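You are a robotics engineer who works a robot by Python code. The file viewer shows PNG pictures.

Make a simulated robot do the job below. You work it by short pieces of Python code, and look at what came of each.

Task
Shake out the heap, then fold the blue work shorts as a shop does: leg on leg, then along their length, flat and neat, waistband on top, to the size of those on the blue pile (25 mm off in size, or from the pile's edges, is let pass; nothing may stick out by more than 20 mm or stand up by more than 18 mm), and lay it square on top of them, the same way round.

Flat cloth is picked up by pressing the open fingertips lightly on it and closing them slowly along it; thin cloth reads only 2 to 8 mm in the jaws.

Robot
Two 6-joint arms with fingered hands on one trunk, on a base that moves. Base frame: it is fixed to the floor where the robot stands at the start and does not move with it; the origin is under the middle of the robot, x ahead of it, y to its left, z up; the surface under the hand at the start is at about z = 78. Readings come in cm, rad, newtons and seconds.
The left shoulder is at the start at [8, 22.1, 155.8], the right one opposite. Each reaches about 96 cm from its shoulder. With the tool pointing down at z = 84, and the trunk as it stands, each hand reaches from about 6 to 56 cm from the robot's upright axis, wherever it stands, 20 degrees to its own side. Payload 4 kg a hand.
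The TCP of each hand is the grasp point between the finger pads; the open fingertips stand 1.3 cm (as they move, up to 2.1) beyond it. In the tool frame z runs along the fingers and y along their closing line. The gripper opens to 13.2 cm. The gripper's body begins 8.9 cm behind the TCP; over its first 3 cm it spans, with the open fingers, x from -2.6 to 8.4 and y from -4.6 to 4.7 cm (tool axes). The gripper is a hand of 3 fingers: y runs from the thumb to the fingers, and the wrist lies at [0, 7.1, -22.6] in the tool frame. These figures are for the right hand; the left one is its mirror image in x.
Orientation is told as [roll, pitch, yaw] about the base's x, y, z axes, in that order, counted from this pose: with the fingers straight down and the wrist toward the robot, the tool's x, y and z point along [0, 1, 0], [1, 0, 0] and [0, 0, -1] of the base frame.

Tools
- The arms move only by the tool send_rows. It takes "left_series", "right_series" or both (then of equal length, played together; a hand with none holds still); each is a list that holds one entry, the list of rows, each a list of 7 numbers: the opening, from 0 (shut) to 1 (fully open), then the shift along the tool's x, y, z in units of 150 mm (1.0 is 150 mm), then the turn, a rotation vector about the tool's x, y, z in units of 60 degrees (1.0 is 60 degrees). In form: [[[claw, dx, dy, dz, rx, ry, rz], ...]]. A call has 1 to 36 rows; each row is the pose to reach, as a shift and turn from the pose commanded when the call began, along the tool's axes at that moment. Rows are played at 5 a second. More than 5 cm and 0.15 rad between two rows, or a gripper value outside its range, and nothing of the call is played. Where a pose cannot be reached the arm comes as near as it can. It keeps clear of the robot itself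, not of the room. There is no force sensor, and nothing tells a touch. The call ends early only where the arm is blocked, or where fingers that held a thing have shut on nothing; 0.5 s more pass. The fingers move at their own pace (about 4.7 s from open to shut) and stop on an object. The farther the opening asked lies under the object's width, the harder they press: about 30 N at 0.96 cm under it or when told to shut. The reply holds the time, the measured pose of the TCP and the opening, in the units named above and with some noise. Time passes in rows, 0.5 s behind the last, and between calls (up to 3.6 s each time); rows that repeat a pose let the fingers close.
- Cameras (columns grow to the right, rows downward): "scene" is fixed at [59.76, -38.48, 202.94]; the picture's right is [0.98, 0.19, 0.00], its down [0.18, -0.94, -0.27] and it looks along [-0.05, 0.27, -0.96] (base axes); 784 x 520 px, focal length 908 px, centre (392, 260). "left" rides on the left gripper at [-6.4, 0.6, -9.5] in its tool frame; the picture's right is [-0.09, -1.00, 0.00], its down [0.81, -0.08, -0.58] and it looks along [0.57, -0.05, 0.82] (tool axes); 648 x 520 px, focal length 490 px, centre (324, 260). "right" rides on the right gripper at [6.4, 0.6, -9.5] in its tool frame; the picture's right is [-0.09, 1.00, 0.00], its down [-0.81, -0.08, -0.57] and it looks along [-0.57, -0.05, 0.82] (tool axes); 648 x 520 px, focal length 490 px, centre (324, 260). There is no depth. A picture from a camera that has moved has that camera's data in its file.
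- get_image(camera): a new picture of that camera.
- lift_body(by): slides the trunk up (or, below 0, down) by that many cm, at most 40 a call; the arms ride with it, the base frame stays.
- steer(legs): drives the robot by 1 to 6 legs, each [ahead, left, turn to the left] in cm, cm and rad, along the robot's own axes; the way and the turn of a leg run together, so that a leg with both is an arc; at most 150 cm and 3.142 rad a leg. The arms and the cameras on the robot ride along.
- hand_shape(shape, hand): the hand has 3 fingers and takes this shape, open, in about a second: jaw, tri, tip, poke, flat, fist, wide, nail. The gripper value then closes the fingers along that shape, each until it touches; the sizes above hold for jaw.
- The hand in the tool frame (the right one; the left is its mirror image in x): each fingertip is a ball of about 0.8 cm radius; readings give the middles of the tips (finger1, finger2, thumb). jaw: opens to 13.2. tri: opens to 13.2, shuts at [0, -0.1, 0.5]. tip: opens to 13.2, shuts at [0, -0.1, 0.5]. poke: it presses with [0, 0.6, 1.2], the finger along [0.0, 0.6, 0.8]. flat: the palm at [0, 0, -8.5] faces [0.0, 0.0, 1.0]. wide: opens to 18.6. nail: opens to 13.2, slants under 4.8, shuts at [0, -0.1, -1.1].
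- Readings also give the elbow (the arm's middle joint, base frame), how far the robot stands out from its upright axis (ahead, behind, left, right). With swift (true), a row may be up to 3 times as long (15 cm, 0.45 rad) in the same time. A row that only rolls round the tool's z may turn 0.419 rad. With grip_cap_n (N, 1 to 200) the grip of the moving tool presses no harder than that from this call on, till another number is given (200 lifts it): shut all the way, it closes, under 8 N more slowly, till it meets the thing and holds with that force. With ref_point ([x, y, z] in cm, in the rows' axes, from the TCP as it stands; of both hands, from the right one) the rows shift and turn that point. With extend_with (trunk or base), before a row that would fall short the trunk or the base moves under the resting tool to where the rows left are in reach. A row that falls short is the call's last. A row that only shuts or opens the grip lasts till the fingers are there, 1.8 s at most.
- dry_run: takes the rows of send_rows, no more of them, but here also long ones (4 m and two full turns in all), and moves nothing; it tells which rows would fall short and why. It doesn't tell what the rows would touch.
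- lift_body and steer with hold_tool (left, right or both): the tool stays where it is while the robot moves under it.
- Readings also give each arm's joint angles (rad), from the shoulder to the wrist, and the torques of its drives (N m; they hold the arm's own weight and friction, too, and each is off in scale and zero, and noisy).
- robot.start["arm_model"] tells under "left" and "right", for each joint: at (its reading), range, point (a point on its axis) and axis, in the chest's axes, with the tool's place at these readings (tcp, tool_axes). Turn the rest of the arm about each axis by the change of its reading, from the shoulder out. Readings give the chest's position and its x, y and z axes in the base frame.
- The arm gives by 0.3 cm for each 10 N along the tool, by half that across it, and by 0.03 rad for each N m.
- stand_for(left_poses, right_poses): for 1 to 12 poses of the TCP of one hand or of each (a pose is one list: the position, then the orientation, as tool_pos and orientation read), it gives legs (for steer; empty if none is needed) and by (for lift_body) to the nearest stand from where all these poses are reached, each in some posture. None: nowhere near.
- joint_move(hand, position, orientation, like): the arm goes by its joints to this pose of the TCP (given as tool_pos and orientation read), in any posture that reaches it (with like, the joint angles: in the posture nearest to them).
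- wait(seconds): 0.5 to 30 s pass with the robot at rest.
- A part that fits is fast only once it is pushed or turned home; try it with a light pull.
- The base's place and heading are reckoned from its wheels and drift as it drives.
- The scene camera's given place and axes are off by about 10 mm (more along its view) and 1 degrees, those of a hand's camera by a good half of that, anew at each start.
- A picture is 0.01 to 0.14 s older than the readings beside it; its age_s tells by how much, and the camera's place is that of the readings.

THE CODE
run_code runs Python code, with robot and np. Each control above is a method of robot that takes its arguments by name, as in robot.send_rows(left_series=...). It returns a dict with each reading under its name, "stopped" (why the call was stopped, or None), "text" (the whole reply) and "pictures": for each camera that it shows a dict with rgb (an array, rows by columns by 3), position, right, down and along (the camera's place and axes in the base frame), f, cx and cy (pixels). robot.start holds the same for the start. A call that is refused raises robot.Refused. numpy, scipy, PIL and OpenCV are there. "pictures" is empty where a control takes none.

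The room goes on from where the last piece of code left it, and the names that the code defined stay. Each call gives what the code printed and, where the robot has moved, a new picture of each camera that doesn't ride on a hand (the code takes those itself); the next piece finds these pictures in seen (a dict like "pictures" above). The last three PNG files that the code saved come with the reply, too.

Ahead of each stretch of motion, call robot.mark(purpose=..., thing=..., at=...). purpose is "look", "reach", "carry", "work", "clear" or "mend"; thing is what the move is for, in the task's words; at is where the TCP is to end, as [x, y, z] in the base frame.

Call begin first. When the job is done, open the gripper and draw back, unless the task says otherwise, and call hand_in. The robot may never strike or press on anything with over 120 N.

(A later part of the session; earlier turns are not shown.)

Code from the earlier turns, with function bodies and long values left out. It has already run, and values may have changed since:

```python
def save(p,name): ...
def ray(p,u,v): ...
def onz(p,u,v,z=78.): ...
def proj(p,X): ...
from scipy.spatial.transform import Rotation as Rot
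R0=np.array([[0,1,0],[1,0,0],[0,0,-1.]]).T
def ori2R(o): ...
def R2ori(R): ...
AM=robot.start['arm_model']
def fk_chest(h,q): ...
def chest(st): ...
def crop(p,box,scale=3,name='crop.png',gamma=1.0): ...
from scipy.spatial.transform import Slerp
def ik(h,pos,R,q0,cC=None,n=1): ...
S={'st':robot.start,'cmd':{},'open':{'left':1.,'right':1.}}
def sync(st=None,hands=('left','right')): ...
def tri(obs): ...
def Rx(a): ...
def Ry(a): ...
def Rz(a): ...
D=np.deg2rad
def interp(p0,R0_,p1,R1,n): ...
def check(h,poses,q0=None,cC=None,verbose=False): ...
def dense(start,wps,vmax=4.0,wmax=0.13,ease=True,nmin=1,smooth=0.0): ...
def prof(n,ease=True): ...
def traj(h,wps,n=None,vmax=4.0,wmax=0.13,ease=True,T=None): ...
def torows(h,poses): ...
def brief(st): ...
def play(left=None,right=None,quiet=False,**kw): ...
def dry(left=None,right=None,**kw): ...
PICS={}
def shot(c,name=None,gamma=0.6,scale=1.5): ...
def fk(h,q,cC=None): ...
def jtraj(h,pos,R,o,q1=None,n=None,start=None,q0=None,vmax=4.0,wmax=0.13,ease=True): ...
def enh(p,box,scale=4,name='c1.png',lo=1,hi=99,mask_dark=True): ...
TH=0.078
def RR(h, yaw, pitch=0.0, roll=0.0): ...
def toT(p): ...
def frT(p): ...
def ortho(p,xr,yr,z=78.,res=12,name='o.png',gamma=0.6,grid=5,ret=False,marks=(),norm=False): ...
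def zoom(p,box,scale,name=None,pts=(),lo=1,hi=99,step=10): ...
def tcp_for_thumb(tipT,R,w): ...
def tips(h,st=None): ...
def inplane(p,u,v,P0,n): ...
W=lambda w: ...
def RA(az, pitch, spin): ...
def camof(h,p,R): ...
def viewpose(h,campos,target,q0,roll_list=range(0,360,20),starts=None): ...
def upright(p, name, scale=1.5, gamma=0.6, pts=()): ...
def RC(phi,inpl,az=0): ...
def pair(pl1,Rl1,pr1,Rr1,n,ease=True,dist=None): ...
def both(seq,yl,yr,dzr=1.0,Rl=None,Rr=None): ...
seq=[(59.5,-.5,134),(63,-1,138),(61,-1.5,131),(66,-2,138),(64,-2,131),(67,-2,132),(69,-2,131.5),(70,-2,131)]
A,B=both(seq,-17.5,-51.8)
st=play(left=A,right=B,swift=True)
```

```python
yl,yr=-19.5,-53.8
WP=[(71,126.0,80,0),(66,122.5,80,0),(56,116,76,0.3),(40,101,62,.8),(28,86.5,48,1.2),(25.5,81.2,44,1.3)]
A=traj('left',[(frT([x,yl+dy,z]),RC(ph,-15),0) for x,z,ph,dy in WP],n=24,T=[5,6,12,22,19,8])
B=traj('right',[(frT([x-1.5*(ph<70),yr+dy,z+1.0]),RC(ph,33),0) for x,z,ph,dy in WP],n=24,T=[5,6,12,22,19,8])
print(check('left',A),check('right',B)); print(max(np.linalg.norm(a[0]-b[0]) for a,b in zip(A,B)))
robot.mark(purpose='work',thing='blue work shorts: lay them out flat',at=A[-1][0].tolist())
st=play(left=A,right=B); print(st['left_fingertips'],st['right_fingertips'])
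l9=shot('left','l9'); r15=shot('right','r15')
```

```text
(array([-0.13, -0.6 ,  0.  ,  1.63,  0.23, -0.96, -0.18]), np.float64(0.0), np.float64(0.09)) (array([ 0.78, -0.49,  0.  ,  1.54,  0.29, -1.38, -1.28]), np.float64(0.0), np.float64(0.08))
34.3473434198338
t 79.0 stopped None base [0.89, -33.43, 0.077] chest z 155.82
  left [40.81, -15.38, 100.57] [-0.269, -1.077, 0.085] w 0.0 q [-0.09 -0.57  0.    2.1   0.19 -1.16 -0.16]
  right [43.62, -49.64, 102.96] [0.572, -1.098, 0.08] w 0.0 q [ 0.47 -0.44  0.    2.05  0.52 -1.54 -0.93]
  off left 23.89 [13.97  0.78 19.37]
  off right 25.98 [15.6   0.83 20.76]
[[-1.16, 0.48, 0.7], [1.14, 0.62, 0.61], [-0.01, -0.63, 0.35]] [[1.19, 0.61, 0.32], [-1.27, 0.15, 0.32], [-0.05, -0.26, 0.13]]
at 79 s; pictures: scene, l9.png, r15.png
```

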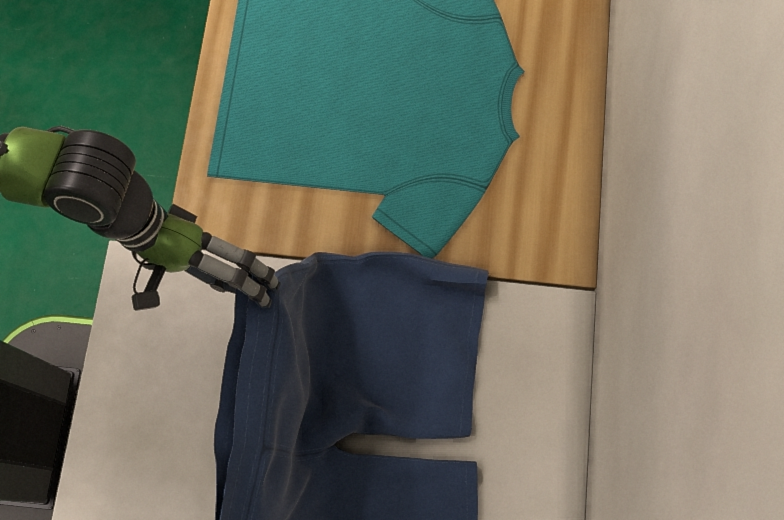

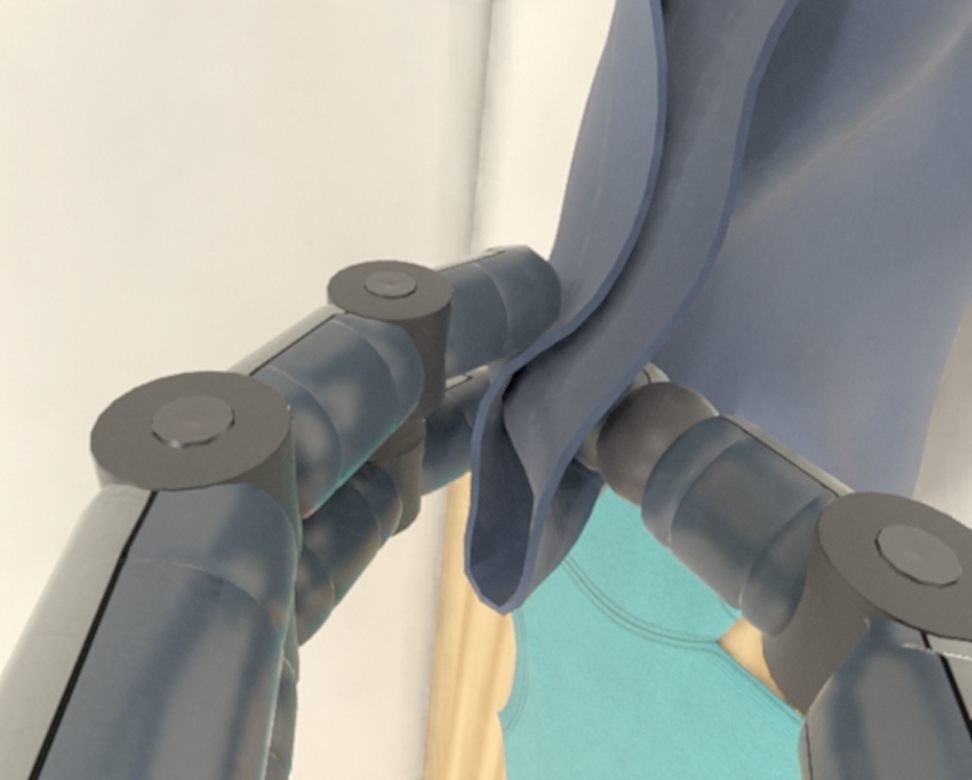

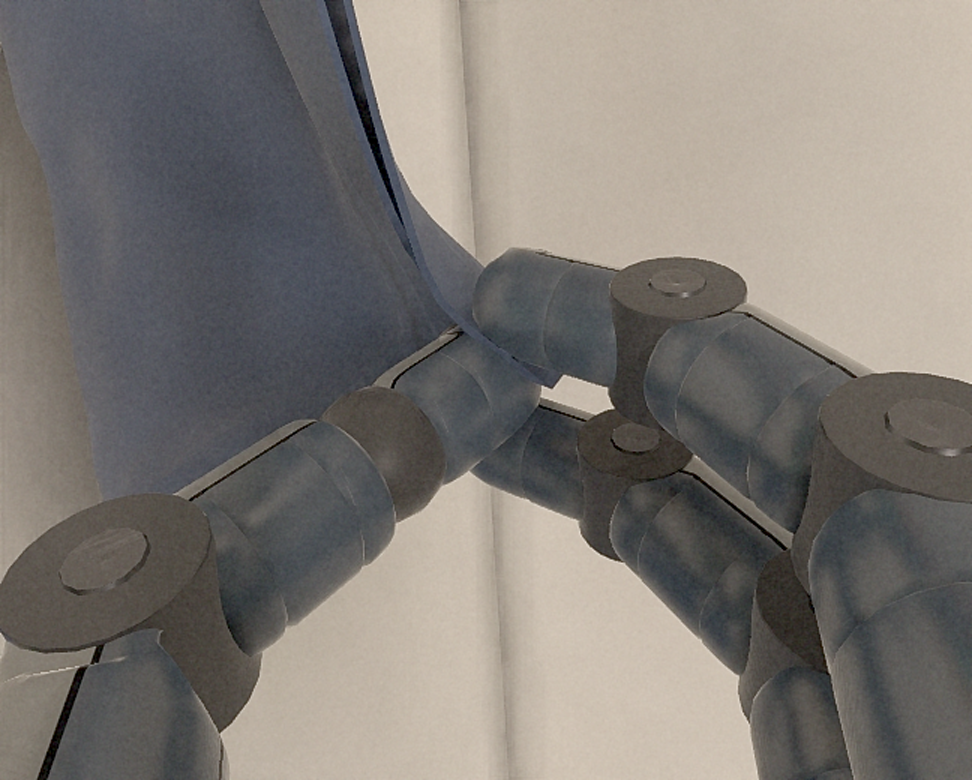

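```python
print(st['text']); print([k_ for k_ in st.keys()])
for i,(a,b) in enumerate(zip(A,B)): print(i+1,a[0],b[0])
```

```text
t: 79.0
left_tool_pos: [40.81, -15.38, 100.57]
left_orientation: [-0.269, -1.077, 0.085]
left_gripper_width: 0.0
left_shape: jaw
left_fingertips: [[-1.16, 0.48, 0.7], [1.14, 0.62, 0.61], [-0.01, -0.63, 0.35]]
left_joint angles: [-0.086, -0.569, 0.0, 2.101, 0.187, -1.162, -0.161]
left_joint torques: [0.08, 0.17, -2.42, 12.04, 0.12, 0.56, -0.13]
left_elbow: [-9.5, -10.5, 122.2]
right_tool_pos: [43.62, -49.64, 102.96]
right_orientation: [0.572, -1.098, 0.08]
right_gripper_width: 0.0
right_shape: jaw
right_fingertips: [[1.19, 0.61, 0.32], [-1.27, 0.15, 0.32], [-0.05, -0.26, 0.13]]
right_joint angles: [0.468, -0.442, 0.0, 2.054, 0.52, -1.545, -0.929]
right_joint torques: [0.78, 1.77, 0.22, 9.04, 0.66, 0.46, 0.05]
right_elbow: [-0.8, -49.9, 120.3]
right hand out of reach, approached as far as the arm can: row 15 (row 15: the arm would meet the robot's body; short by 2.1 cm and 0.017 rad)
left joints allow a turn about the tool's z of: [2.967, -1.222]
right joints allow a turn about the tool's z of: [2.793, 0.0]
trunk travel left (down, up): [-81.1, 2.9]
robot x, y, heading: [0.89, -33.43, 0.077]
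stands out: [43.0, 29.0, 30.0, 38.0]
chest position: [1.25, -33.25, 155.82]
chest axes: [[0.997, 0.0771, -0.0006], [-0.0771, 0.997, 0.0], [0.0006, 0.0, 1.0]]
['stopped', 'text', 't', 'left_tool_pos', 'left_orientation', 'left_gripper_width', 'left_shape', 'left_fingertips', 'left_joint angles', 'left_joint torques', 'left_elbow', 'right_tool_pos', 'right_orientation', 'right_gripper_width', 'right_shape', 'right_fingertips', 'right_joint angles', 'right_joint torques', 'right_elbow', 'right hand out of reach, approached as far as the arm can', "left joints allow a turn about the tool's z of", "right joints allow a turn about the tool's z of", 'trunk travel left (down, up)', 'robot x, y, heading', 'stands out', 'chest position', 'chest axes', 'pictures']
1 [ 71.56 -13.97 129.71] [ 74.24 -48.16 130.71]
2 [ 72.08 -13.93 127.14] [ 74.75 -48.12 128.14]
3 [ 70.58 -14.04 124.79] [ 73.26 -48.24 125.79]
4 [ 67.91 -14.25 122.92] [ 70.58 -48.45 123.92]
5 [ 65.24 -14.4  121.15] [ 67.91 -48.59 122.15]
6 [ 62.56 -14.53 119.4 ] [ 65.23 -48.72 120.4 ]
7 [ 59.88 -14.66 117.66] [ 62.56 -48.85 118.66]
8 [ 57.22 -14.78 115.9 ] [ 59.88 -48.98 116.9 ]
9 [ 54.89 -14.89 113.71] [ 57.33 -49.11 114.71]
10 [ 52.55 -15.   111.52] [ 54.78 -49.23 112.52]
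11 [ 50.21 -15.11 109.33] [ 52.22 -49.36 110.33]
12 [ 47.88 -15.22 107.14] [ 49.67 -49.48 108.14]
13 [ 45.54 -15.33 104.94] [ 47.11 -49.61 105.94]
14 [ 43.2  -15.44 102.75] [ 44.56 -49.74 103.75]
15 [ 40.93 -15.54 100.51] [ 42.11 -49.86 101.51]
16 [ 38.9  -15.64  98.06] [ 40.08 -49.95  99.06]
17 [ 36.87 -15.73  95.6 ] [ 38.05 -50.04  96.6 ]
18 [ 34.84 -15.82  93.15] [ 36.02 -50.13  94.15]
19 [ 32.81 -15.91  90.7 ] [ 33.99 -50.22  91.7 ]
20 [ 30.78 -16.    88.24] [ 31.96 -50.31  89.24]
21 [ 29.05 -16.07  85.88] [ 30.23 -50.39  86.88]
22 [ 28.05 -16.11  83.76] [ 29.22 -50.42  84.76]
23 [ 27.24 -16.14  82.05] [ 28.42 -50.45  83.05]
24 [ 26.84 -16.16  81.2 ] [ 28.02 -50.47  82.2 ]
at 79 s; pictures: none, as the robot has not moved
```

```python
sync(st)
s6=seen['scene']; PICS['s6']=s6
ortho(s6,(30,80),(-48,0),78.4,20,'o1.png',gamma=.5)
zoom(s6,(290,230,510,520),3.6,'c1.png')
```

```text
at 79 s; pictures: o1.png, c1.png
```

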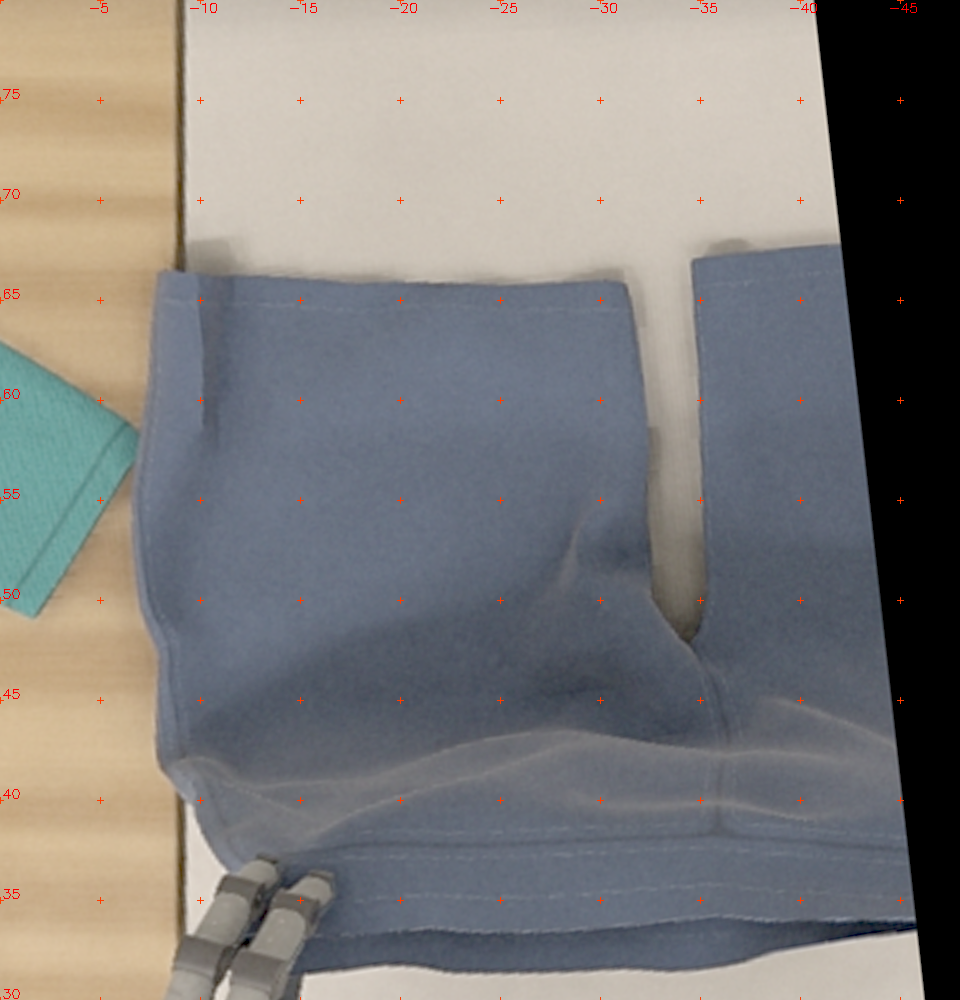

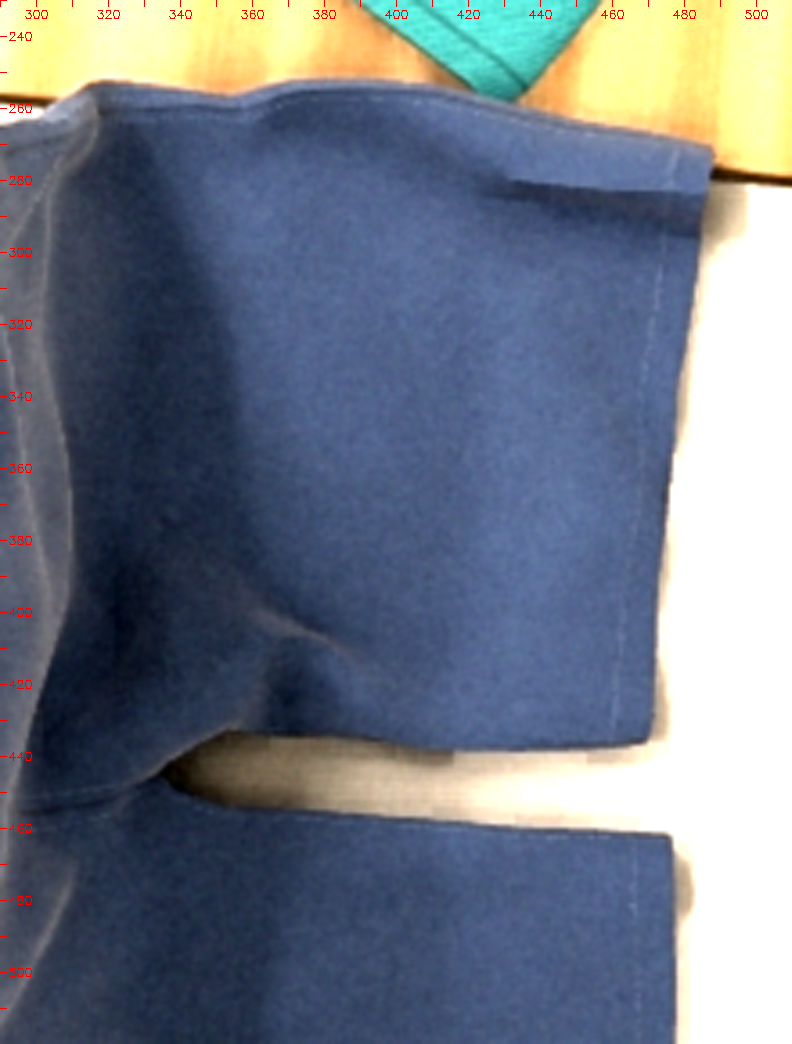

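```python
print(toT(S['cmd']['left'][0]),toT(S['cmd']['right'][0]))
A=traj('left',[(frT([31,-17.2,91]),RC(52,-15),0),(frT([24,-16.7,83.5]),RC(44,-15),0),(frT([22.3,-16.6,80.5]),RC(42,-15),0)],n=13,T=[13,10,5])
B=traj('right',[(frT([30,-50.8,92.5]),RC(52,18),0),(frT([22.5,-50.6,84]),RC(44,15),0),(frT([20.6,-50.7,80.8]),RC(42,15),0)],n=13,T=[13,10,5])
print(check('left',A),check('right',B)); print(max(np.linalg.norm(a[0]-b[0]) for a,b in zip(A,B)))
dry(left=A,right=B)
```

```text
[ 39.49 -18.51 100.57] [ 39.62 -52.89 102.96]
(array([ 0.06, -0.65,  0.  ,  1.63,  0.24, -0.99, -0.37]), np.float64(0.0), np.float64(0.05)) (array([ 0.23, -0.68,  0.  ,  1.65,  0.23, -1.01, -0.54]), np.float64(0.0), np.float64(0.11))
34.39478819497629
right hand would fall short: row 1, 2, 3, 4, 5, 6, 7, 8, 9, 10, 11, 12, 13 (row 1: the arm would meet the robot's body; short by 0.8 cm and 0.017 rad; no clear posture reaches the last pose from here; it does with the base 10.0 cm ahead and 0.0 to the left; it does with the tool turned by [-0.07, 0.244, 0.052] rad about the base axes; with extend_with the robot looks for a place from which the rows are in reach)
left fingertips at the last pose, as now bent (base frame): [[24.0, -16.1, 80.6], [24.4, -13.7, 80.3], [23.3, -14.9, 79.8]]
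right fingertips at the last pose, as now bent (base frame): [[24.8, -47.7, 81.2], [25.0, -50.0, 80.4], [24.5, -48.9, 80.5]]
at 79 s; pictures: scene
```

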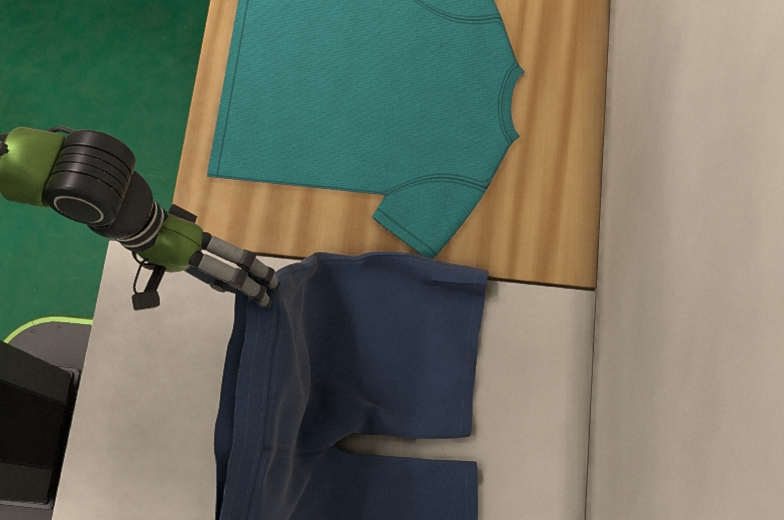

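```python
def elbows(h,poses,cC=None):
    q=np.array(S['st'][h+'_joint angles']); out=[]
    for P in poses:
        q,e=ik(h,P[0],P[1],q,cC); out.append(np.r_[fk_chest(h,q)[2][3],q[0],q[5],e])
    return np.array(out)
print(fk_chest('right',S['st']['right_joint angles'])[2][3])
A=traj('left',[(frT([38,-18,99]),RC(54,-15),0),(frT([31,-17.2,91]),RC(48,-14),0),(frT([24,-16.7,83.5]),RC(42,-12),0),(frT([22.3,-16.6,80.5]),RC(40,-12),0)],n=15,T=[7,11,10,5])
B=traj('right',[(frT([37.8,-52,101]),RC(50,18),0),(frT([30,-50.8,92.5]),RC(42,7),0),(frT([22.5,-50.6,84]),RC(36,3),0),(frT([20.6,-50.7,80.5]),RC(34,3),0)],n=15,T=[7,11,10,5])
print(elbows('right',B)); 
dry(left=A,right=B)
```

```text
[ -3.69 -16.39 -35.52]
[[ -4.05 -16.8  -35.47   0.43  -1.54   0.  ]
 [ -5.16 -17.37 -35.17   0.35  -1.53   0.  ]
 [ -6.18 -18.54 -34.92   0.25  -1.54   0.  ]
 [ -7.11 -19.65 -34.64   0.16  -1.54   0.  ]
 [ -8.55 -20.3  -34.04   0.11  -1.49   0.  ]
 [ -9.75 -21.29 -33.49   0.05  -1.44   0.  ]
 [-10.65 -22.62 -33.02  -0.03  -1.4    0.  ]
 [-11.17 -24.28 -32.66  -0.12  -1.37   0.  ]
 [-11.59 -25.33 -32.33  -0.17  -1.33   0.  ]
 [-11.78 -26.47 -32.08  -0.22  -1.28   0.  ]
 [-11.67 -27.81 -31.93  -0.29  -1.24   0.  ]
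 [-11.2  -29.38 -31.9   -0.37  -1.2    0.  ]
 [-10.7  -29.84 -32.07  -0.4   -1.17   0.  ]
 [-10.29 -30.   -32.26  -0.42  -1.14   0.  ]
 [-10.06 -30.08 -32.37  -0.43  -1.13   0.  ]]
right hand would fall short: row 2, 3, 4, 5, 6, 7, 8, 9, 10, 11, 12, 13, 14, 15 (row 2: the arm would meet the robot's body; short by 1.1 cm and 0.14 rad; another posture of the arm reaches the last pose; with extend_with the robot looks for a place from which the rows are in reach)
left fingertips at the last pose, as now bent (base frame): [[24.1, -16.1, 80.5], [24.4, -13.7, 80.3], [23.2, -14.9, 79.8]]
right fingertips at the last pose, as now bent (base frame): [[25.0, -47.7, 80.6], [24.9, -50.1, 80.2], [24.4, -49.0, 80.2]]
at 79 s; pictures: scene
```

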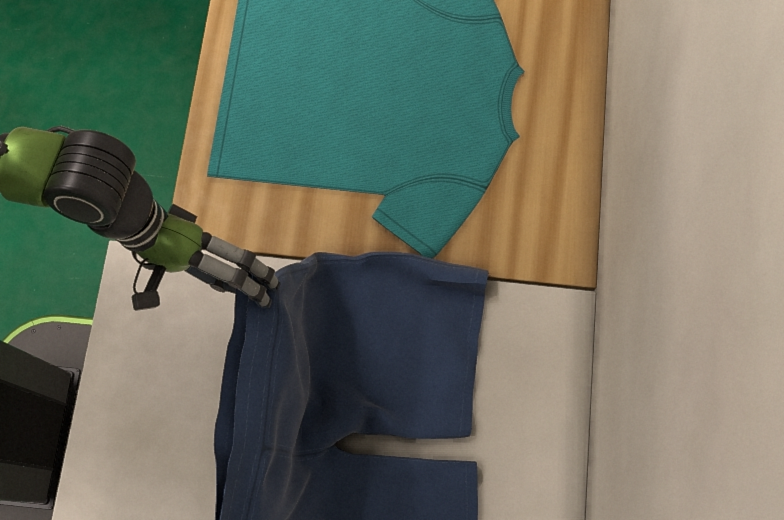

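```python
A=traj('left',[(frT([38.5,-18,99.5]),RC(54,-15),0),(frT([31,-17.2,91]),RC(48,-14),0),(frT([24,-16.7,83.5]),RC(42,-12),0),(frT([22.3,-16.6,80.4]),RC(40,-12),0)],n=16,T=[13,11,10,5])
B=traj('right',[(frT([38.8,-51.8,101.8]),RC(54,8),0),(frT([30,-50.8,92.5]),RC(46,6),0),(frT([22.5,-50.6,84]),RC(40,6),0),(frT([20.6,-50.7,80.4]),RC(38,6),0)],n=16,T=[13,11,10,5])
print(elbows('right',B)[:8]); 
def dry2(left=None,right=None,**kw):
    tr={h:list(t) for h,t in (('left',left),('right',right)) if t is not None}
    n=max(len(t) for t in tr.values())
    for h in tr: tr[h]+= [tr[h][-1]]*(n-len(tr[h]))
    if n>36:
        ix=np.round(np.linspace(0,n-1,36)).astype(int)
        for h in tr: tr[h]=[tr[h][i] for i in ix]
    r=robot.dry_run(**{h+'_series':[torows(h,tr[h])] for h in tr},**kw); ok='every row is in reach' in r['text']
    if not ok: print(r['text'])
    return ok
_play=play
def play(left=None,right=None,quiet=False,**kw):
    st=_play(left,right,quiet,**kw)
    sh=[k_ for k_ in st if 'out of reach' in k_]
    if sh:
        print('SHORT',[(k_,st[k_]) for k_ in sh]); sync(st)
    return st
if dry2(left=A,right=B):
    robot.mark(purpose='work',thing='blue work shorts: lay them out flat',at=A[-1][0].tolist())
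    st=play(left=A,right=B); print(st['left_fingertips'],st['right_fingertips'])
    l10=shot('left','l10'); r16=shot('right','r16')
```

```text
[[ -4.09 -16.73 -35.44   0.43  -1.52   0.  ]
 [ -5.36 -17.12 -35.06   0.37  -1.48   0.  ]
 [ -6.74 -18.09 -34.65   0.27  -1.43   0.  ]
 [ -7.73 -19.55 -34.37   0.16  -1.41   0.  ]
 [ -8.17 -21.32 -34.26   0.05  -1.4    0.  ]
 [ -8.69 -22.61 -34.02  -0.03  -1.4    0.  ]
 [ -9.95 -23.17 -33.38  -0.06  -1.36   0.  ]
 [-10.97 -23.88 -32.8   -0.1   -1.32   0.  ]]
right hand would fall short: row 2, 3, 4, 5, 6, 7, 8, 9, 10, 11, 12, 13, 14, 15, 16 (row 2: the arm would meet the robot's body; short by 0.4 cm and 0.105 rad; another posture of the arm reaches the last pose; with extend_with the robot looks for a place from which the rows are in reach)
left fingertips at the last pose, as now bent (base frame): [[24.1, -16.1, 80.4], [24.4, -13.7, 80.2], [23.2, -14.9, 79.7]]
right fingertips at the last pose, as now bent (base frame): [[25.0, -47.7, 80.6], [24.9, -50.1, 80.1], [24.4, -49.0, 80.1]]
at 79 s; pictures: scene
```

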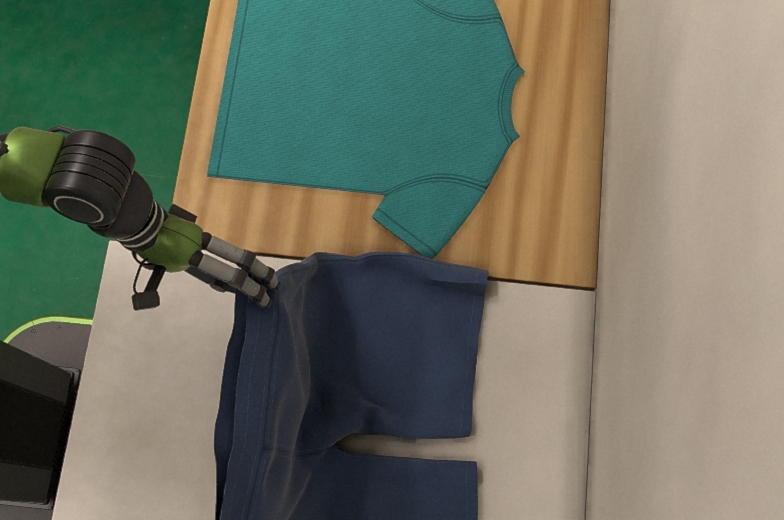

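```python
A=traj('left',[(frT([39.2,-18.3,100]),RC(55,-15),0),(frT([37,-17.8,97.8]),RC(52,-15),0),(frT([31,-17.2,91]),RC(48,-14),0),(frT([24,-16.7,83.5]),RC(42,-12),0),(frT([22.3,-16.6,80.4]),RC(40,-12),0)],n=17,T=[10,8,9,10,5])
B=traj('right',[(frT([39.3,-52.3,102.4]),RC(45,19),0),(frT([37,-51.5,100]),RC(40,7),0),(frT([30,-50.8,92.5]),RC(40,6),0),(frT([22.5,-50.6,84]),RC(39,6),0),(frT([20.6,-50.7,80.4]),RC(38,6),0)],n=17,T=[10,8,9,10,5])
print(elbows('right',B)[:9]); 
if dry2(left=A,right=B):
    robot.mark(purpose='work',thing='blue work shorts: lay them out flat',at=A[-1][0].tolist())
    st=play(left=A,right=B); print(st['left_fingertips'],st['right_fingertips'])
    l10=shot('left','l10'); r16=shot('right','r16')
```

```text
[[ -3.65 -16.93 -35.61   0.43  -1.55   0.  ]
 [ -3.93 -17.61 -35.61   0.37  -1.59   0.  ]
 [ -3.92 -18.6  -35.73   0.29  -1.64   0.  ]
 [ -3.48 -19.63 -35.95   0.22  -1.71   0.  ]
 [ -3.63 -20.45 -35.95   0.14  -1.73   0.  ]
 [ -4.39 -21.28 -35.74   0.07  -1.72   0.  ]
 [ -4.84 -22.29 -35.59  -0.02  -1.72   0.  ]
 [ -6.21 -22.95 -35.08  -0.06  -1.67   0.  ]
 [ -8.11 -23.47 -34.27  -0.09  -1.58   0.  ]]
right hand would fall short: row 2, 3, 4, 5, 6, 7, 8, 9, 10, 11, 12, 13, 14, 15, 16, 17 (row 2: the arm would meet the robot's body; short by 0.2 cm and 0.087 rad; another posture of the arm reaches the last pose; with extend_with the robot looks for a place from which the rows are in reach)
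left fingertips at the last pose, as now bent (base frame): [[24.1, -16.1, 80.4], [24.4, -13.7, 80.2], [23.2, -14.9, 79.7]]
right fingertips at the last pose, as now bent (base frame): [[25.0, -47.7, 80.6], [24.9, -50.1, 80.1], [24.4, -49.0, 80.1]]
at 79 s; pictures: scene
```

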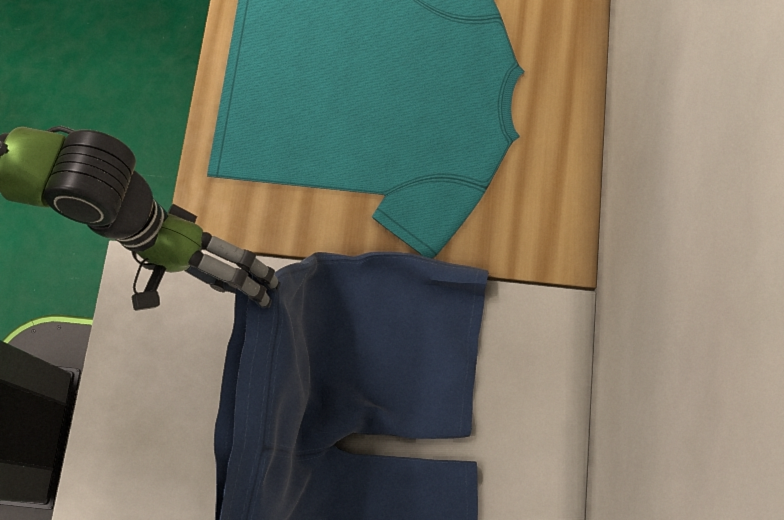

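```python
A=traj('left',[(frT([39.5,-18.3,100.3]),RC(55,-15),0),(frT([38,-17.8,98.8]),RC(52,-15),0),(frT([31,-17.2,91]),RC(48,-14),0),(frT([24,-16.7,83.5]),RC(42,-12),0),(frT([22.3,-16.6,80.4]),RC(40,-12),0)],n=18,T=[11,8,10,10,5])
B=traj('right',[(frT([40.2,-52.3,102.6]),RC(40,21),0),(frT([38,-51.5,100.5]),RC(36,5),0),(frT([30,-50.8,92.5]),RC(38,4),0),(frT([22.5,-50.6,84]),RC(38,5),0),(frT([20.6,-50.7,80.4]),RC(38,5),0)],n=18,T=[11,8,10,10,5])
print(elbows('right',B)[:10]); 
if dry2(left=A,right=B):
    robot.mark(purpose='work',thing='blue work shorts: lay them out flat',at=A[-1][0].tolist())
    st=play(left=A,right=B); print(st['left_fingertips'],st['right_fingertips'])
    l10=shot('left','l10'); r16=shot('right','r16')
```

```text
[[ -3.41 -17.03 -35.7    0.43  -1.57   0.  ]
 [ -3.18 -17.84 -35.87   0.38  -1.62   0.  ]
 [ -2.5  -18.88 -36.18   0.31  -1.7    0.  ]
 [ -1.38 -19.85 -36.54   0.24  -1.79   0.  ]
 [ -0.17 -20.64 -36.85   0.18  -1.88   0.  ]
 [ -1.25 -21.2  -36.62   0.1   -1.86   0.  ]
 [ -1.97 -22.01 -36.46   0.01  -1.85   0.  ]
 [ -2.55 -22.89 -36.29  -0.08  -1.83   0.  ]
 [ -4.98 -23.36 -35.52  -0.1   -1.74   0.  ]
 [ -7.1  -23.98 -34.68  -0.13  -1.64   0.  ]]
t 83.7 stopped None base [0.89, -33.43, 0.077] chest z 155.82
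  left [23.47, -14.83, 80.47] [-0.211, -0.7, 0.079] w 0.0 q [-0.1  -0.65  0.    1.65  0.19 -1.   -0.14]
  right [24.37, -49.07, 80.46] [0.086, -0.66, 0.08] w 0.0 q [-0.42 -0.68  0.    1.68  0.09 -1.01  0.32]
[[-1.16, 0.48, 0.7], [1.14, 0.62, 0.61], [-0.01, -0.63, 0.35]] [[1.15, 0.64, 0.41], [-1.27, 0.15, 0.32], [-0.03, -0.07, 0.07]]
at 84 s; pictures: scene, l10.png, r16.png
```

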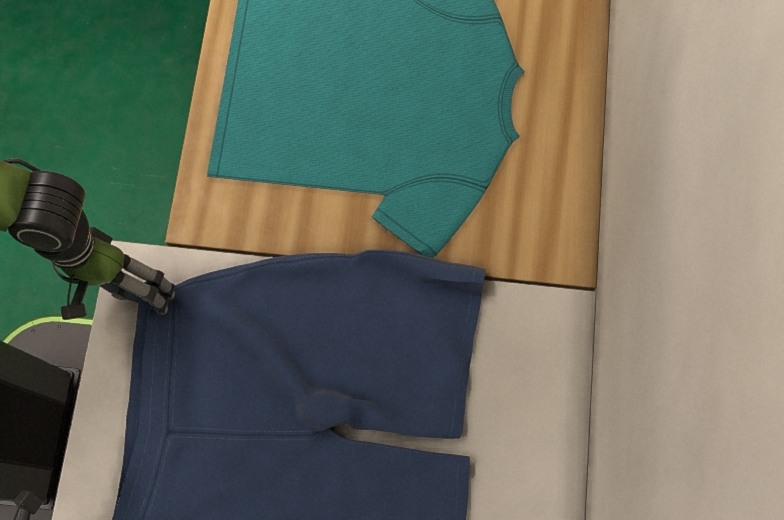

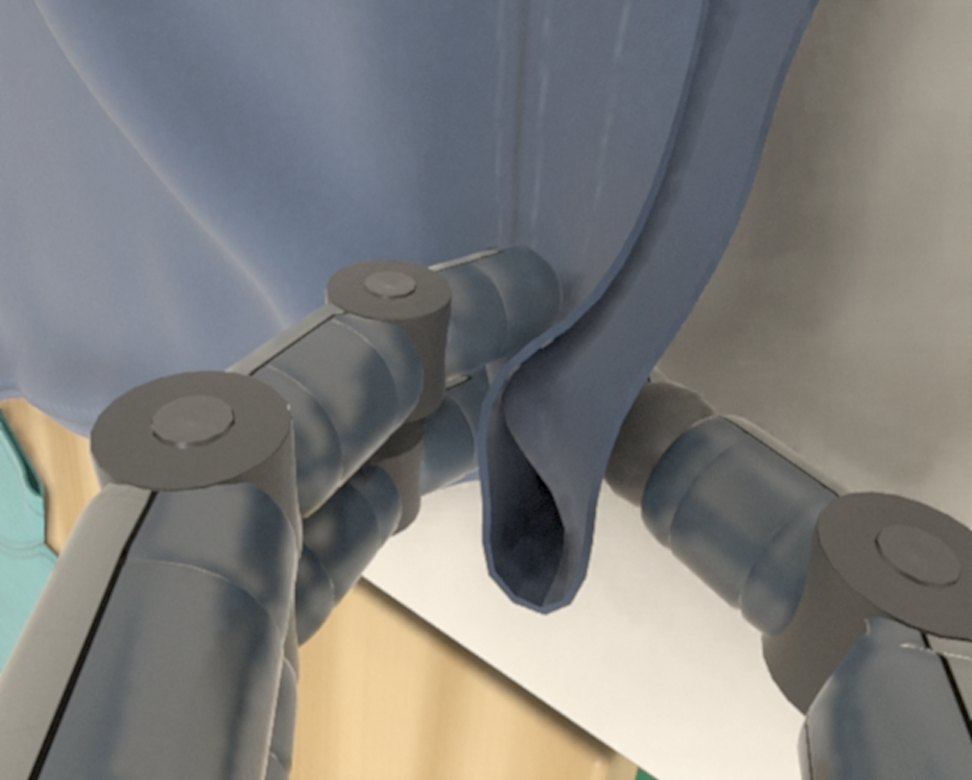

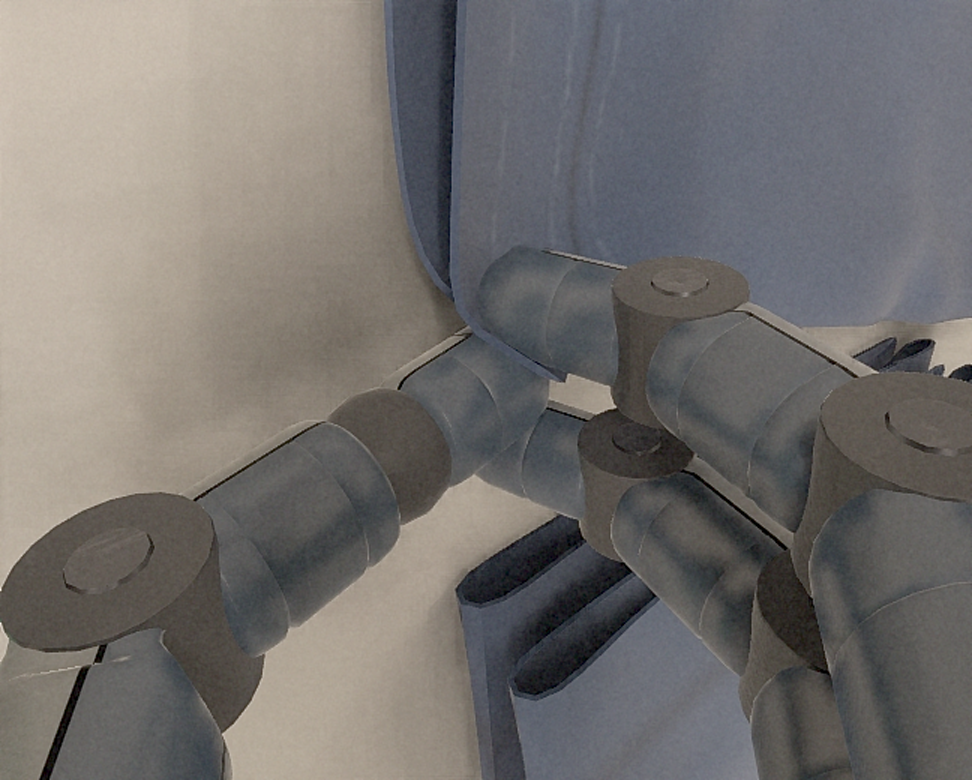

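```python
s7=shot('scene'); PICS['s7']=s7
ortho(s7,(12,72),(-50,0),78.4,17,'o1.png',gamma=.5)
zoom(s7,(100,230,510,520),2.6,'c1.png')
```

```text
at 84 s; pictures: o1.png, c1.png
```

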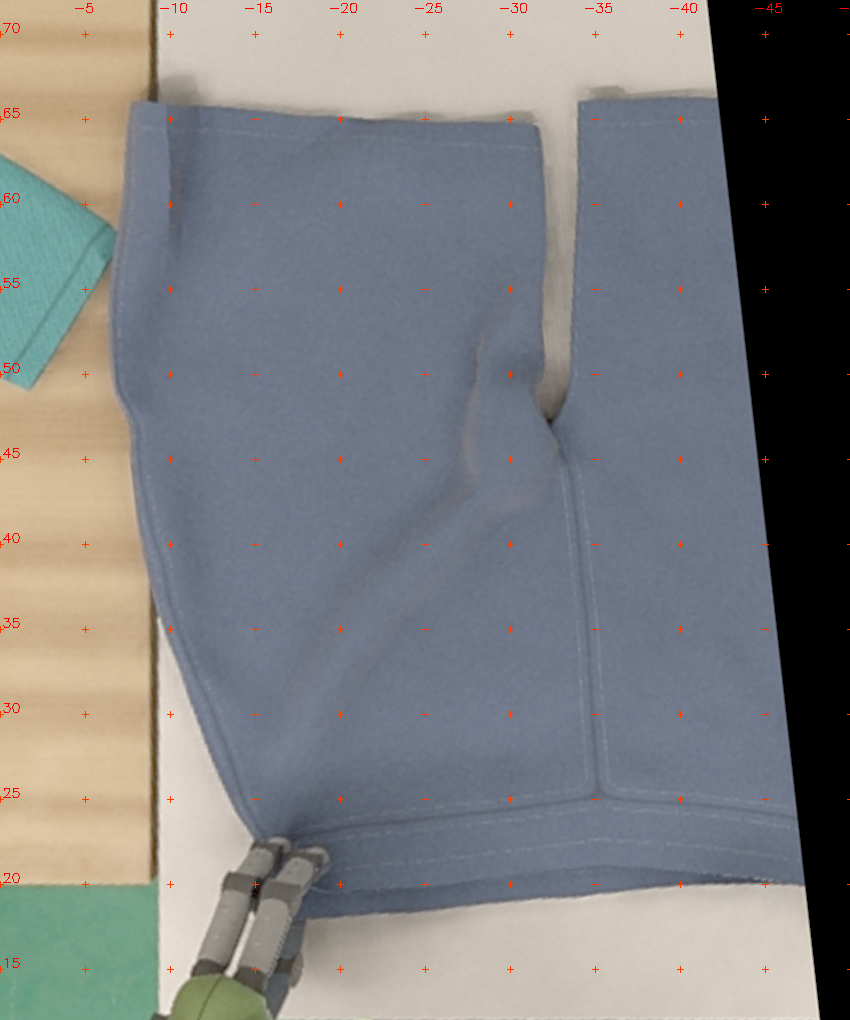

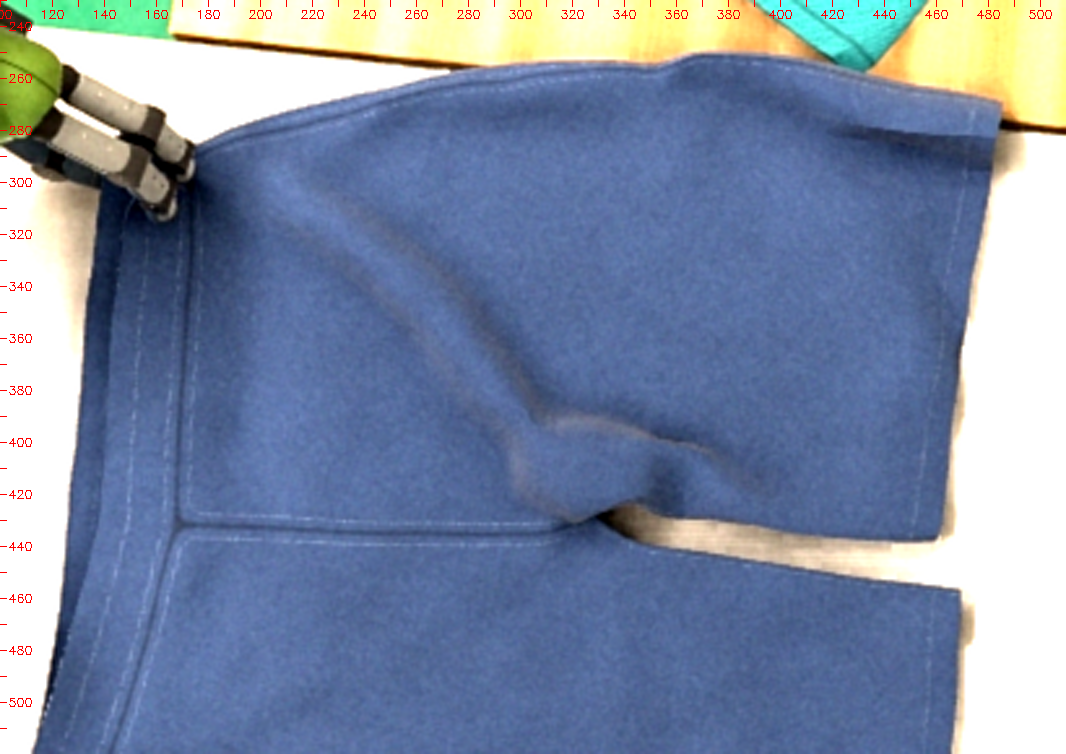

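```python
def cC_for(xT,yT,thdeg,z):
    C=Rz(TH+D(thdeg)); b=frT([xT,yT,0]); return b+C@np.array([0.55,0,0])+np.array([0,0,z]),C
print('base now',toT([*S['st']['robot x, y, heading'][:2],0]))
def margin(h,q):
    rg=np.array(AM[h]['range']); m=np.minimum(q-rg[:,0],rg[:,1]-q); m[2]=9; m[3]=min(q[3]-0.35,rg[3,1]-q[3]); return m.min()
def best(h,pT,R,cC,starts):
    b=None
    for q0 in starts:
        q,e=ik(h,frT(pT),R,q0,cC)
        sc=margin(h,q) if e<.05 else -e
        el=fk_chest(h,q)[2][3]
        if el[0]<-3 and abs(el[1])<22.5: sc=min(sc,-.01)
        if b is None or sc>b[0]: b=(sc,q)
    return b
QL=[[0,-.3,0,1.6,.7,-1.5,-1.5]]; QR=[[0,.4,0,1.,.8,-1.5,1.3]]
import itertools,time
t0=time.time(); res=[]
for xb,yb,th,z in itertools.product([-2,4],[-33,-26,-19],[0,15],[156,146,138]):
    cC=cC_for(xb,yb,th,z)
    a=best('left',[22,-17,79.3],RR('l',-90),cC,QL)
    b=best('right',[63.5,-9.5,79.3],RR('r',-100,10),cC,QR)
    res.append((min(a[0],b[0]),xb,yb,th,z,a,b))
res.sort(key=lambda x:-x[0])
for x in res[:12]: print(np.round(x[0],2),x[1:5],x[5][1],x[6][1])
print(time.time()-t0)
```

```text
base now [ -1.72 -33.4    0.  ]
0.1 (4, -33, 15, 146) [-1.   -0.42  0.    1.85 -0.52 -1.9  -0.88] [-0.46  0.57  0.    0.65  0.58 -0.62  2.03]
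0.06 (4, -19, 15, 156) [-1.33 -0.04  0.    1.21 -0.32 -1.8  -0.48] [-0.23  0.5   0.    0.41  1.02 -0.55  1.37]
0.04 (-2, -26, 15, 146) [-1.04 -0.18  0.    1.67 -0.52 -1.97 -0.88] [-0.29  0.61  0.    0.57  0.71 -0.68  1.79]
-0.33 (4, -26, 15, 146) [-1.19 -0.29  0.    1.76 -0.43 -2.01 -0.72] [-0.35  0.38  0.    0.96  0.57 -0.78  2.  ]
-0.52 (-2, -33, 15, 138) [-0.84 -0.33  0.    2.02 -0.63 -2.01 -1.19] [-0.39  0.65  0.    0.75  0.52 -0.81  2.09]
-0.52 (-2, -19, 15, 146) [-1.17 -0.05  0.    1.54 -0.45 -2.01 -0.75] [-0.17  0.45  0.    0.86  0.68 -0.85  1.77]
-0.97 (4, -26, 0, 146) [-1.1  -0.42  0.    1.85 -0.32 -2.01 -0.53] [-0.6   0.7   0.    0.4   0.76 -0.6   1.75]
-1.29 (4, -33, 15, 138) [-0.96 -0.49  0.    2.13 -0.56 -2.01 -1.03] [-0.46  0.47  0.    1.07  0.42 -0.89  2.25]
-1.42 (-2, -19, 0, 146) [-1.03 -0.2   0.    1.67 -0.37 -2.01 -0.63] [-0.44  0.8   0.    0.21  0.93 -0.62  1.45]
-1.61 (4, -19, 15, 146) [-1.31 -0.17  0.    1.65 -0.36 -2.01 -0.6 ] [-0.23  0.26  0.    1.14  0.61 -0.89  1.91]
-1.66 (4, -33, 0, 138) [-0.85 -0.65  0.    2.21 -0.47 -2.01 -0.84] [-0.7   0.73  0.    0.61  0.52 -0.74  2.1 ]
-1.67 (-2, -33, 15, 146) [-0.85 -0.3   0.    1.77 -0.59 -1.85 -1.04] [-0.39  0.81  0.    0.21  0.88 -0.47  1.64]
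1.2280657291412354
at 84 s; pictures: none, as the robot has not moved
```

```python
def RF(phi,inpl,spin): return Rz(TH)@Ry(D(-phi))@Rz(D(spin))@Rx(D(inpl))@R0
def chain(h,keys,cC,q0,sub=4):
    q=np.array(q0,float); m=9; qs=[]
    for i,(pT,R) in enumerate(keys):
        ps=[(frT(pT),R)] if i==0 else interp(frT(keys[i-1][0]),keys[i-1][1],frT(pT),R,sub)
        for p_,R_ in ps:
            q,e=ik(h,p_,R_,q,cC); sc=margin(h,q) if e<.05 else -e
            el=fk_chest(h,q)[2][3]
            if el[0]<-3 and abs(el[1])<22.3: sc=min(sc,-.01)
            m=min(m,sc)
        qs.append(q)
    return m,qs
res=[]
for xb,yb,th,z,dy in itertools.product([-2,-7],[-33,-27,-21],[0,12],[146,138,130],[-22]):
    c1=cC_for(xb,yb,th,z); c2=cC_for(xb,yb+dy,th,z)
    a1=chain('left',[([22.3,-16.6,80.4],RF(40,-12,0)),([22.3,-23,89],RF(42,-12,-55))],c1,S['st']['left_joint angles'],2)
    a2=chain('left',[([22.3,-23+dy,89],RF(42,-12,-55)),([22.3,-48,86],RF(38,-12,-120)),([22.3,-51,81],RF(32,-12,-175))],c2,a1[1][-1],2)
    b1=chain('right',[([63.5,-9.5,79.3],RR('r',-100,8)),([63.5,-23,98],RR('r',-90,25))],c1,QR[0],2)
    b2=chain('right',[([63.5,-23+dy,98],RR('r',-90,25)),([63.5,-60,82],RR('r',-90,10,25))],c2,b1[1][-1],2)
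    res.append((min(a1[0],a2[0],b1[0],b2[0]),xb,yb,th,z,dy,np.array([a1[0],a2[0],b1[0],b2[0]]),a2[1][-1],b1[1][0],b2[1][-1]))
res.sort(key=lambda x:-x[0])
for x in res[:14]: print(np.round(x[0],2),*x[1:])
```

```text
-1.54 -7 -21 12 146 -22 [-0.65 -1.27 -1.54 -0.48] [-1.55  0.05  0.    1.26 -1.27 -1.49 -1.46] [-0.22  0.81  0.    0.21  0.92 -0.64  1.47] [ 0.44  0.77  0.    0.21  1.17 -1.39  0.82]
-1.78 -2 -27 12 146 -22 [-0.43 -1.78 -0.52  0.51] [-1.66 -0.14  0.    1.46 -1.24 -1.6  -1.44] [-0.35  0.8   0.    0.21  0.88 -0.57  1.61] [ 0.35  0.4   0.    0.86  1.16 -1.44  1.12]
-1.92 -7 -33 12 138 -22 [-1.49 -1.49 -1.92  0.6 ] [-1.44 -0.31  0.    1.85 -1.26 -1.46 -1.71] [-0.39  0.94  0.    0.21  0.75 -0.61  1.78] [ 0.23  0.47  0.    0.99  1.16 -1.41  1.36]
-2.75 -2 -21 12 146 -22 [-1.36 -2.75  0.29  0.44] [-1.68  0.02  0.    1.29 -1.24 -1.61 -1.42] [-0.26  0.58  0.    0.64  0.72 -0.79  1.75] [ 0.47  0.45  0.    0.79  1.13 -1.53  1.05]
-2.81 -2 -33 12 138 -22 [-1.94 -2.81  0.21  0.56] [-1.63 -0.35  0.    1.87 -1.26 -1.64 -1.64] [-0.43  0.76  0.    0.56  0.57 -0.77  2.03] [ 0.23  0.31  0.    1.24  1.14 -1.45  1.44]
-2.81 -2 -33 12 146 -22 [ 0.07 -0.38 -2.81  0.54] [-1.64 -0.29  0.    1.59 -1.25 -1.56 -1.43] [-0.44  0.82  0.    0.21  0.89 -0.48  1.64] [ 0.23  0.38  0.    0.89  1.19 -1.34  1.18]
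-2.97 -7 -27 12 138 -22 [-2.89 -2.97  0.05  0.5 ] [-1.51 -0.16  0.    1.72 -1.26 -1.52 -1.71] [-0.31  0.84  0.    0.4   0.69 -0.78  1.83] [ 0.34  0.49  0.    0.97  1.15 -1.51  1.3 ]
-3.4 -7 -27 12 146 -22 [ 0.01 -0.27 -3.4  -0.02] [-1.51 -0.11  0.    1.43 -1.28 -1.45 -1.48] [-0.32  0.82  0.    0.21  0.93 -0.55  1.51] [ 0.34  0.7   0.    0.33  1.21 -1.34  0.91]
-3.81 -2 -27 0 146 -22 [-0.84 -3.02 -3.81  0.15] [-1.61 -0.17  0.    1.49 -1.2  -1.74 -1.38] [-0.56  0.82  0.    0.21  0.93 -0.52  1.54] [ 0.09  0.61  0.    0.5   1.21 -1.34  1.  ]
-3.99 -2 -21 0 146 -22 [-1.83 -3.99 -1.81 -0.04] [-1.6  -0.01  0.    1.33 -1.2  -1.73 -1.38] [-0.47  0.81  0.    0.21  0.92 -0.61  1.5 ] [ 0.2   0.71  0.    0.31  1.18 -1.4   0.87]
-3.99 -2 -33 0 138 -22 [-2.16 -3.99 -2.46  0.63] [-1.62 -0.38  0.    1.9  -1.23 -1.82 -1.57] [-0.63  0.94  0.    0.21  0.75 -0.58  1.81] [-0.02  0.45  0.    1.02  1.16 -1.38  1.38]
-4.09 -7 -27 0 138 -22 [-3.18 -4.09 -3.12  0.29] [-1.44 -0.22  0.    1.77 -1.26 -1.66 -1.66] [-0.52  0.94  0.    0.21  0.8  -0.63  1.67] [ 0.08  0.68  0.    0.64  1.17 -1.41  1.19]
-4.17 -7 -21 12 138 -22 [-3.94 -4.17  0.41  0.42] [-1.55 -0.01  0.    1.57 -1.26 -1.56 -1.7 ] [-0.22  0.65  0.    0.76  0.63 -0.96  1.87] [ 0.44  0.53  0.    0.9   1.14 -1.59  1.23]
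-4.39 -7 -33 12 130 -22 [-4.39 -4.39  0.22  0.47] [-1.44 -0.32  0.    2.09 -1.24 -1.53 -1.93] [-0.39  0.88  0.    0.57  0.54 -0.9   2.07] [ 0.23  0.45  0.    1.26  1.13 -1.51  1.58]
at 84 s; pictures: none, as the robot has not moved
```

```python
res=[]
for xb,yb,th,z,dy,ph in itertools.product([-2,-6],[-33,-28],[0,12,20],[142,135],[-24],[60,72]):
    c1=cC_for(xb,yb,th,z); c2=cC_for(xb,yb+dy,th,z)
    a1=chain('left',[([22.3,-16.6,80.4],RF(40,-12,0)),([22.3,-18,85],RF(ph-8,-12,-15)),([22.3,-22,89],RF(ph,-12,-55))],c1,S['st']['left_joint angles'],2)
    a2=chain('left',[([22.3,-22+dy,89],RF(ph,-12,-55)),([22.3,-48,87],RF(ph-12,-12,-115)),([22.3,-51,81],RF(35,-12,-175))],c2,a1[1][-1],2)
    b1=chain('right',[([63.5,-9.5,79.3],RR('r',-100,8)),([63.5,-22,98],RR('r',-90,25))],c1,QR[0],2)
    b2=chain('right',[([63.5,-22+dy,98],RR('r',-90,25)),([63.5,-60,82],RR('r',-90,10,25))],c2,b1[1][-1],2)
    res.append((min(a1[0],a2[0],b1[0],b2[0]),xb,yb,th,z,ph,np.array([a1[0],a2[0],b1[0],b2[0]]),a1[1][-1],a2[1][-1],b1[1][0]))
res.sort(key=lambda x:-x[0])
for x in res[:14]: print(np.round(x[0],2),*x[1:])
```

```text
0.08 -6 -33 20 135 72 [0.23 0.08 0.4  0.53] [-1.36 -0.54  0.    2.29 -0.8  -1.78  0.11] [-1.5  -0.35  0.    1.94 -1.3  -1.39 -1.76] [-0.26  0.7   0.    0.75  0.53 -0.91  2.09]
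0.06 -6 -28 20 142 72 [0.26 0.06 0.23 0.54] [-1.48 -0.41  0.    2.01 -0.77 -1.75  0.31] [-1.57 -0.19  0.    1.6  -1.33 -1.41 -1.57] [-0.18  0.68  0.    0.58  0.67 -0.78  1.86]
0.06 -6 -28 20 142 60 [0.16 0.06 0.23 0.54] [-1.36 -0.37  0.    2.08 -0.63 -1.84  0.08] [-1.57 -0.19  0.    1.6  -1.33 -1.41 -1.57] [-0.18  0.68  0.    0.58  0.67 -0.78  1.86]
0.03 -2 -33 20 142 60 [0.2  0.03 0.29 0.6 ] [-1.39 -0.55  0.    2.2  -0.62 -1.81  0.15] [-1.66 -0.35  0.    1.73 -1.32 -1.49 -1.52] [-0.29  0.65  0.    0.64  0.59 -0.74  2.01]
0.03 -6 -33 20 135 60 [0.1  0.03 0.4  0.53] [-1.22 -0.46  0.    2.35 -0.66 -1.9  -0.14] [-1.5  -0.35  0.    1.94 -1.3  -1.39 -1.76] [-0.26  0.7   0.    0.75  0.53 -0.91  2.09]
-0.14 -6 -28 20 135 72 [ 0.11 -0.14  0.47  0.44] [-1.48 -0.41  0.    2.21 -0.81 -1.89  0.16] [-1.57 -0.23  0.    1.84 -1.3  -1.46 -1.77] [-0.18  0.59  0.    0.96  0.54 -1.02  2.07]
-0.21 -2 -33 20 142 72 [ 0.25 -0.21  0.29  0.6 ] [-1.57 -0.58  0.    2.11 -0.75 -1.76  0.43] [-1.66 -0.35  0.    1.73 -1.32 -1.49 -1.52] [-0.29  0.65  0.    0.64  0.59 -0.74  2.01]
-0.61 -6 -33 12 135 72 [ 0.14 -0.61 -0.21  0.58] [-1.39 -0.59  0.    2.32 -0.79 -1.87  0.25] [-1.49 -0.39  0.    1.96 -1.31 -1.5  -1.72] [-0.4   0.98  0.    0.21  0.68 -0.68  1.88]
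-0.62 -2 -28 20 142 60 [ 0.09 -0.62  0.53  0.5 ] [-1.51 -0.42  0.    2.12 -0.61 -1.92  0.22] [-1.7  -0.22  0.    1.63 -1.31 -1.54 -1.54] [-0.22  0.51  0.    0.88  0.58 -0.87  2.  ]
-0.76 -6 -33 12 135 60 [ 0.05 -0.76 -0.21  0.58] [-1.21 -0.53  0.    2.39 -0.66 -1.96 -0.02] [-1.49 -0.39  0.    1.96 -1.31 -1.5  -1.72] [-0.4   0.98  0.    0.21  0.68 -0.68  1.88]
-0.83 -6 -33 20 142 60 [ 0.27  0.15 -0.83  0.62] [-1.22 -0.48  0.    2.16 -0.63 -1.73 -0.  ] [-1.5  -0.31  0.    1.7  -1.34 -1.34 -1.57] [-0.26  0.87  0.    0.21  0.79 -0.58  1.74]
-0.83 -6 -33 20 142 72 [ 0.37  0.13 -0.83  0.62] [-1.37 -0.53  0.    2.08 -0.78 -1.63  0.26] [-1.5  -0.31  0.    1.7  -1.34 -1.34 -1.57] [-0.26  0.87  0.    0.21  0.79 -0.58  1.74]
-1.06 -6 -28 20 135 60 [-0.08 -1.06  0.47  0.44] [-1.35 -0.34  0.    2.27 -0.68 -2.01 -0.06] [-1.57 -0.23  0.    1.84 -1.3  -1.46 -1.77] [-0.18  0.59  0.    0.96  0.54 -1.02  2.07]
-1.08 -2 -28 20 142 72 [ 0.15 -1.08  0.53  0.5 ] [-1.65 -0.45  0.    2.04 -0.75 -1.86  0.44] [-1.7  -0.22  0.    1.63 -1.31 -1.54 -1.54] [-0.22  0.51  0.    0.88  0.58 -0.87  2.  ]
at 84 s; pictures: none, as the robot has not moved
```

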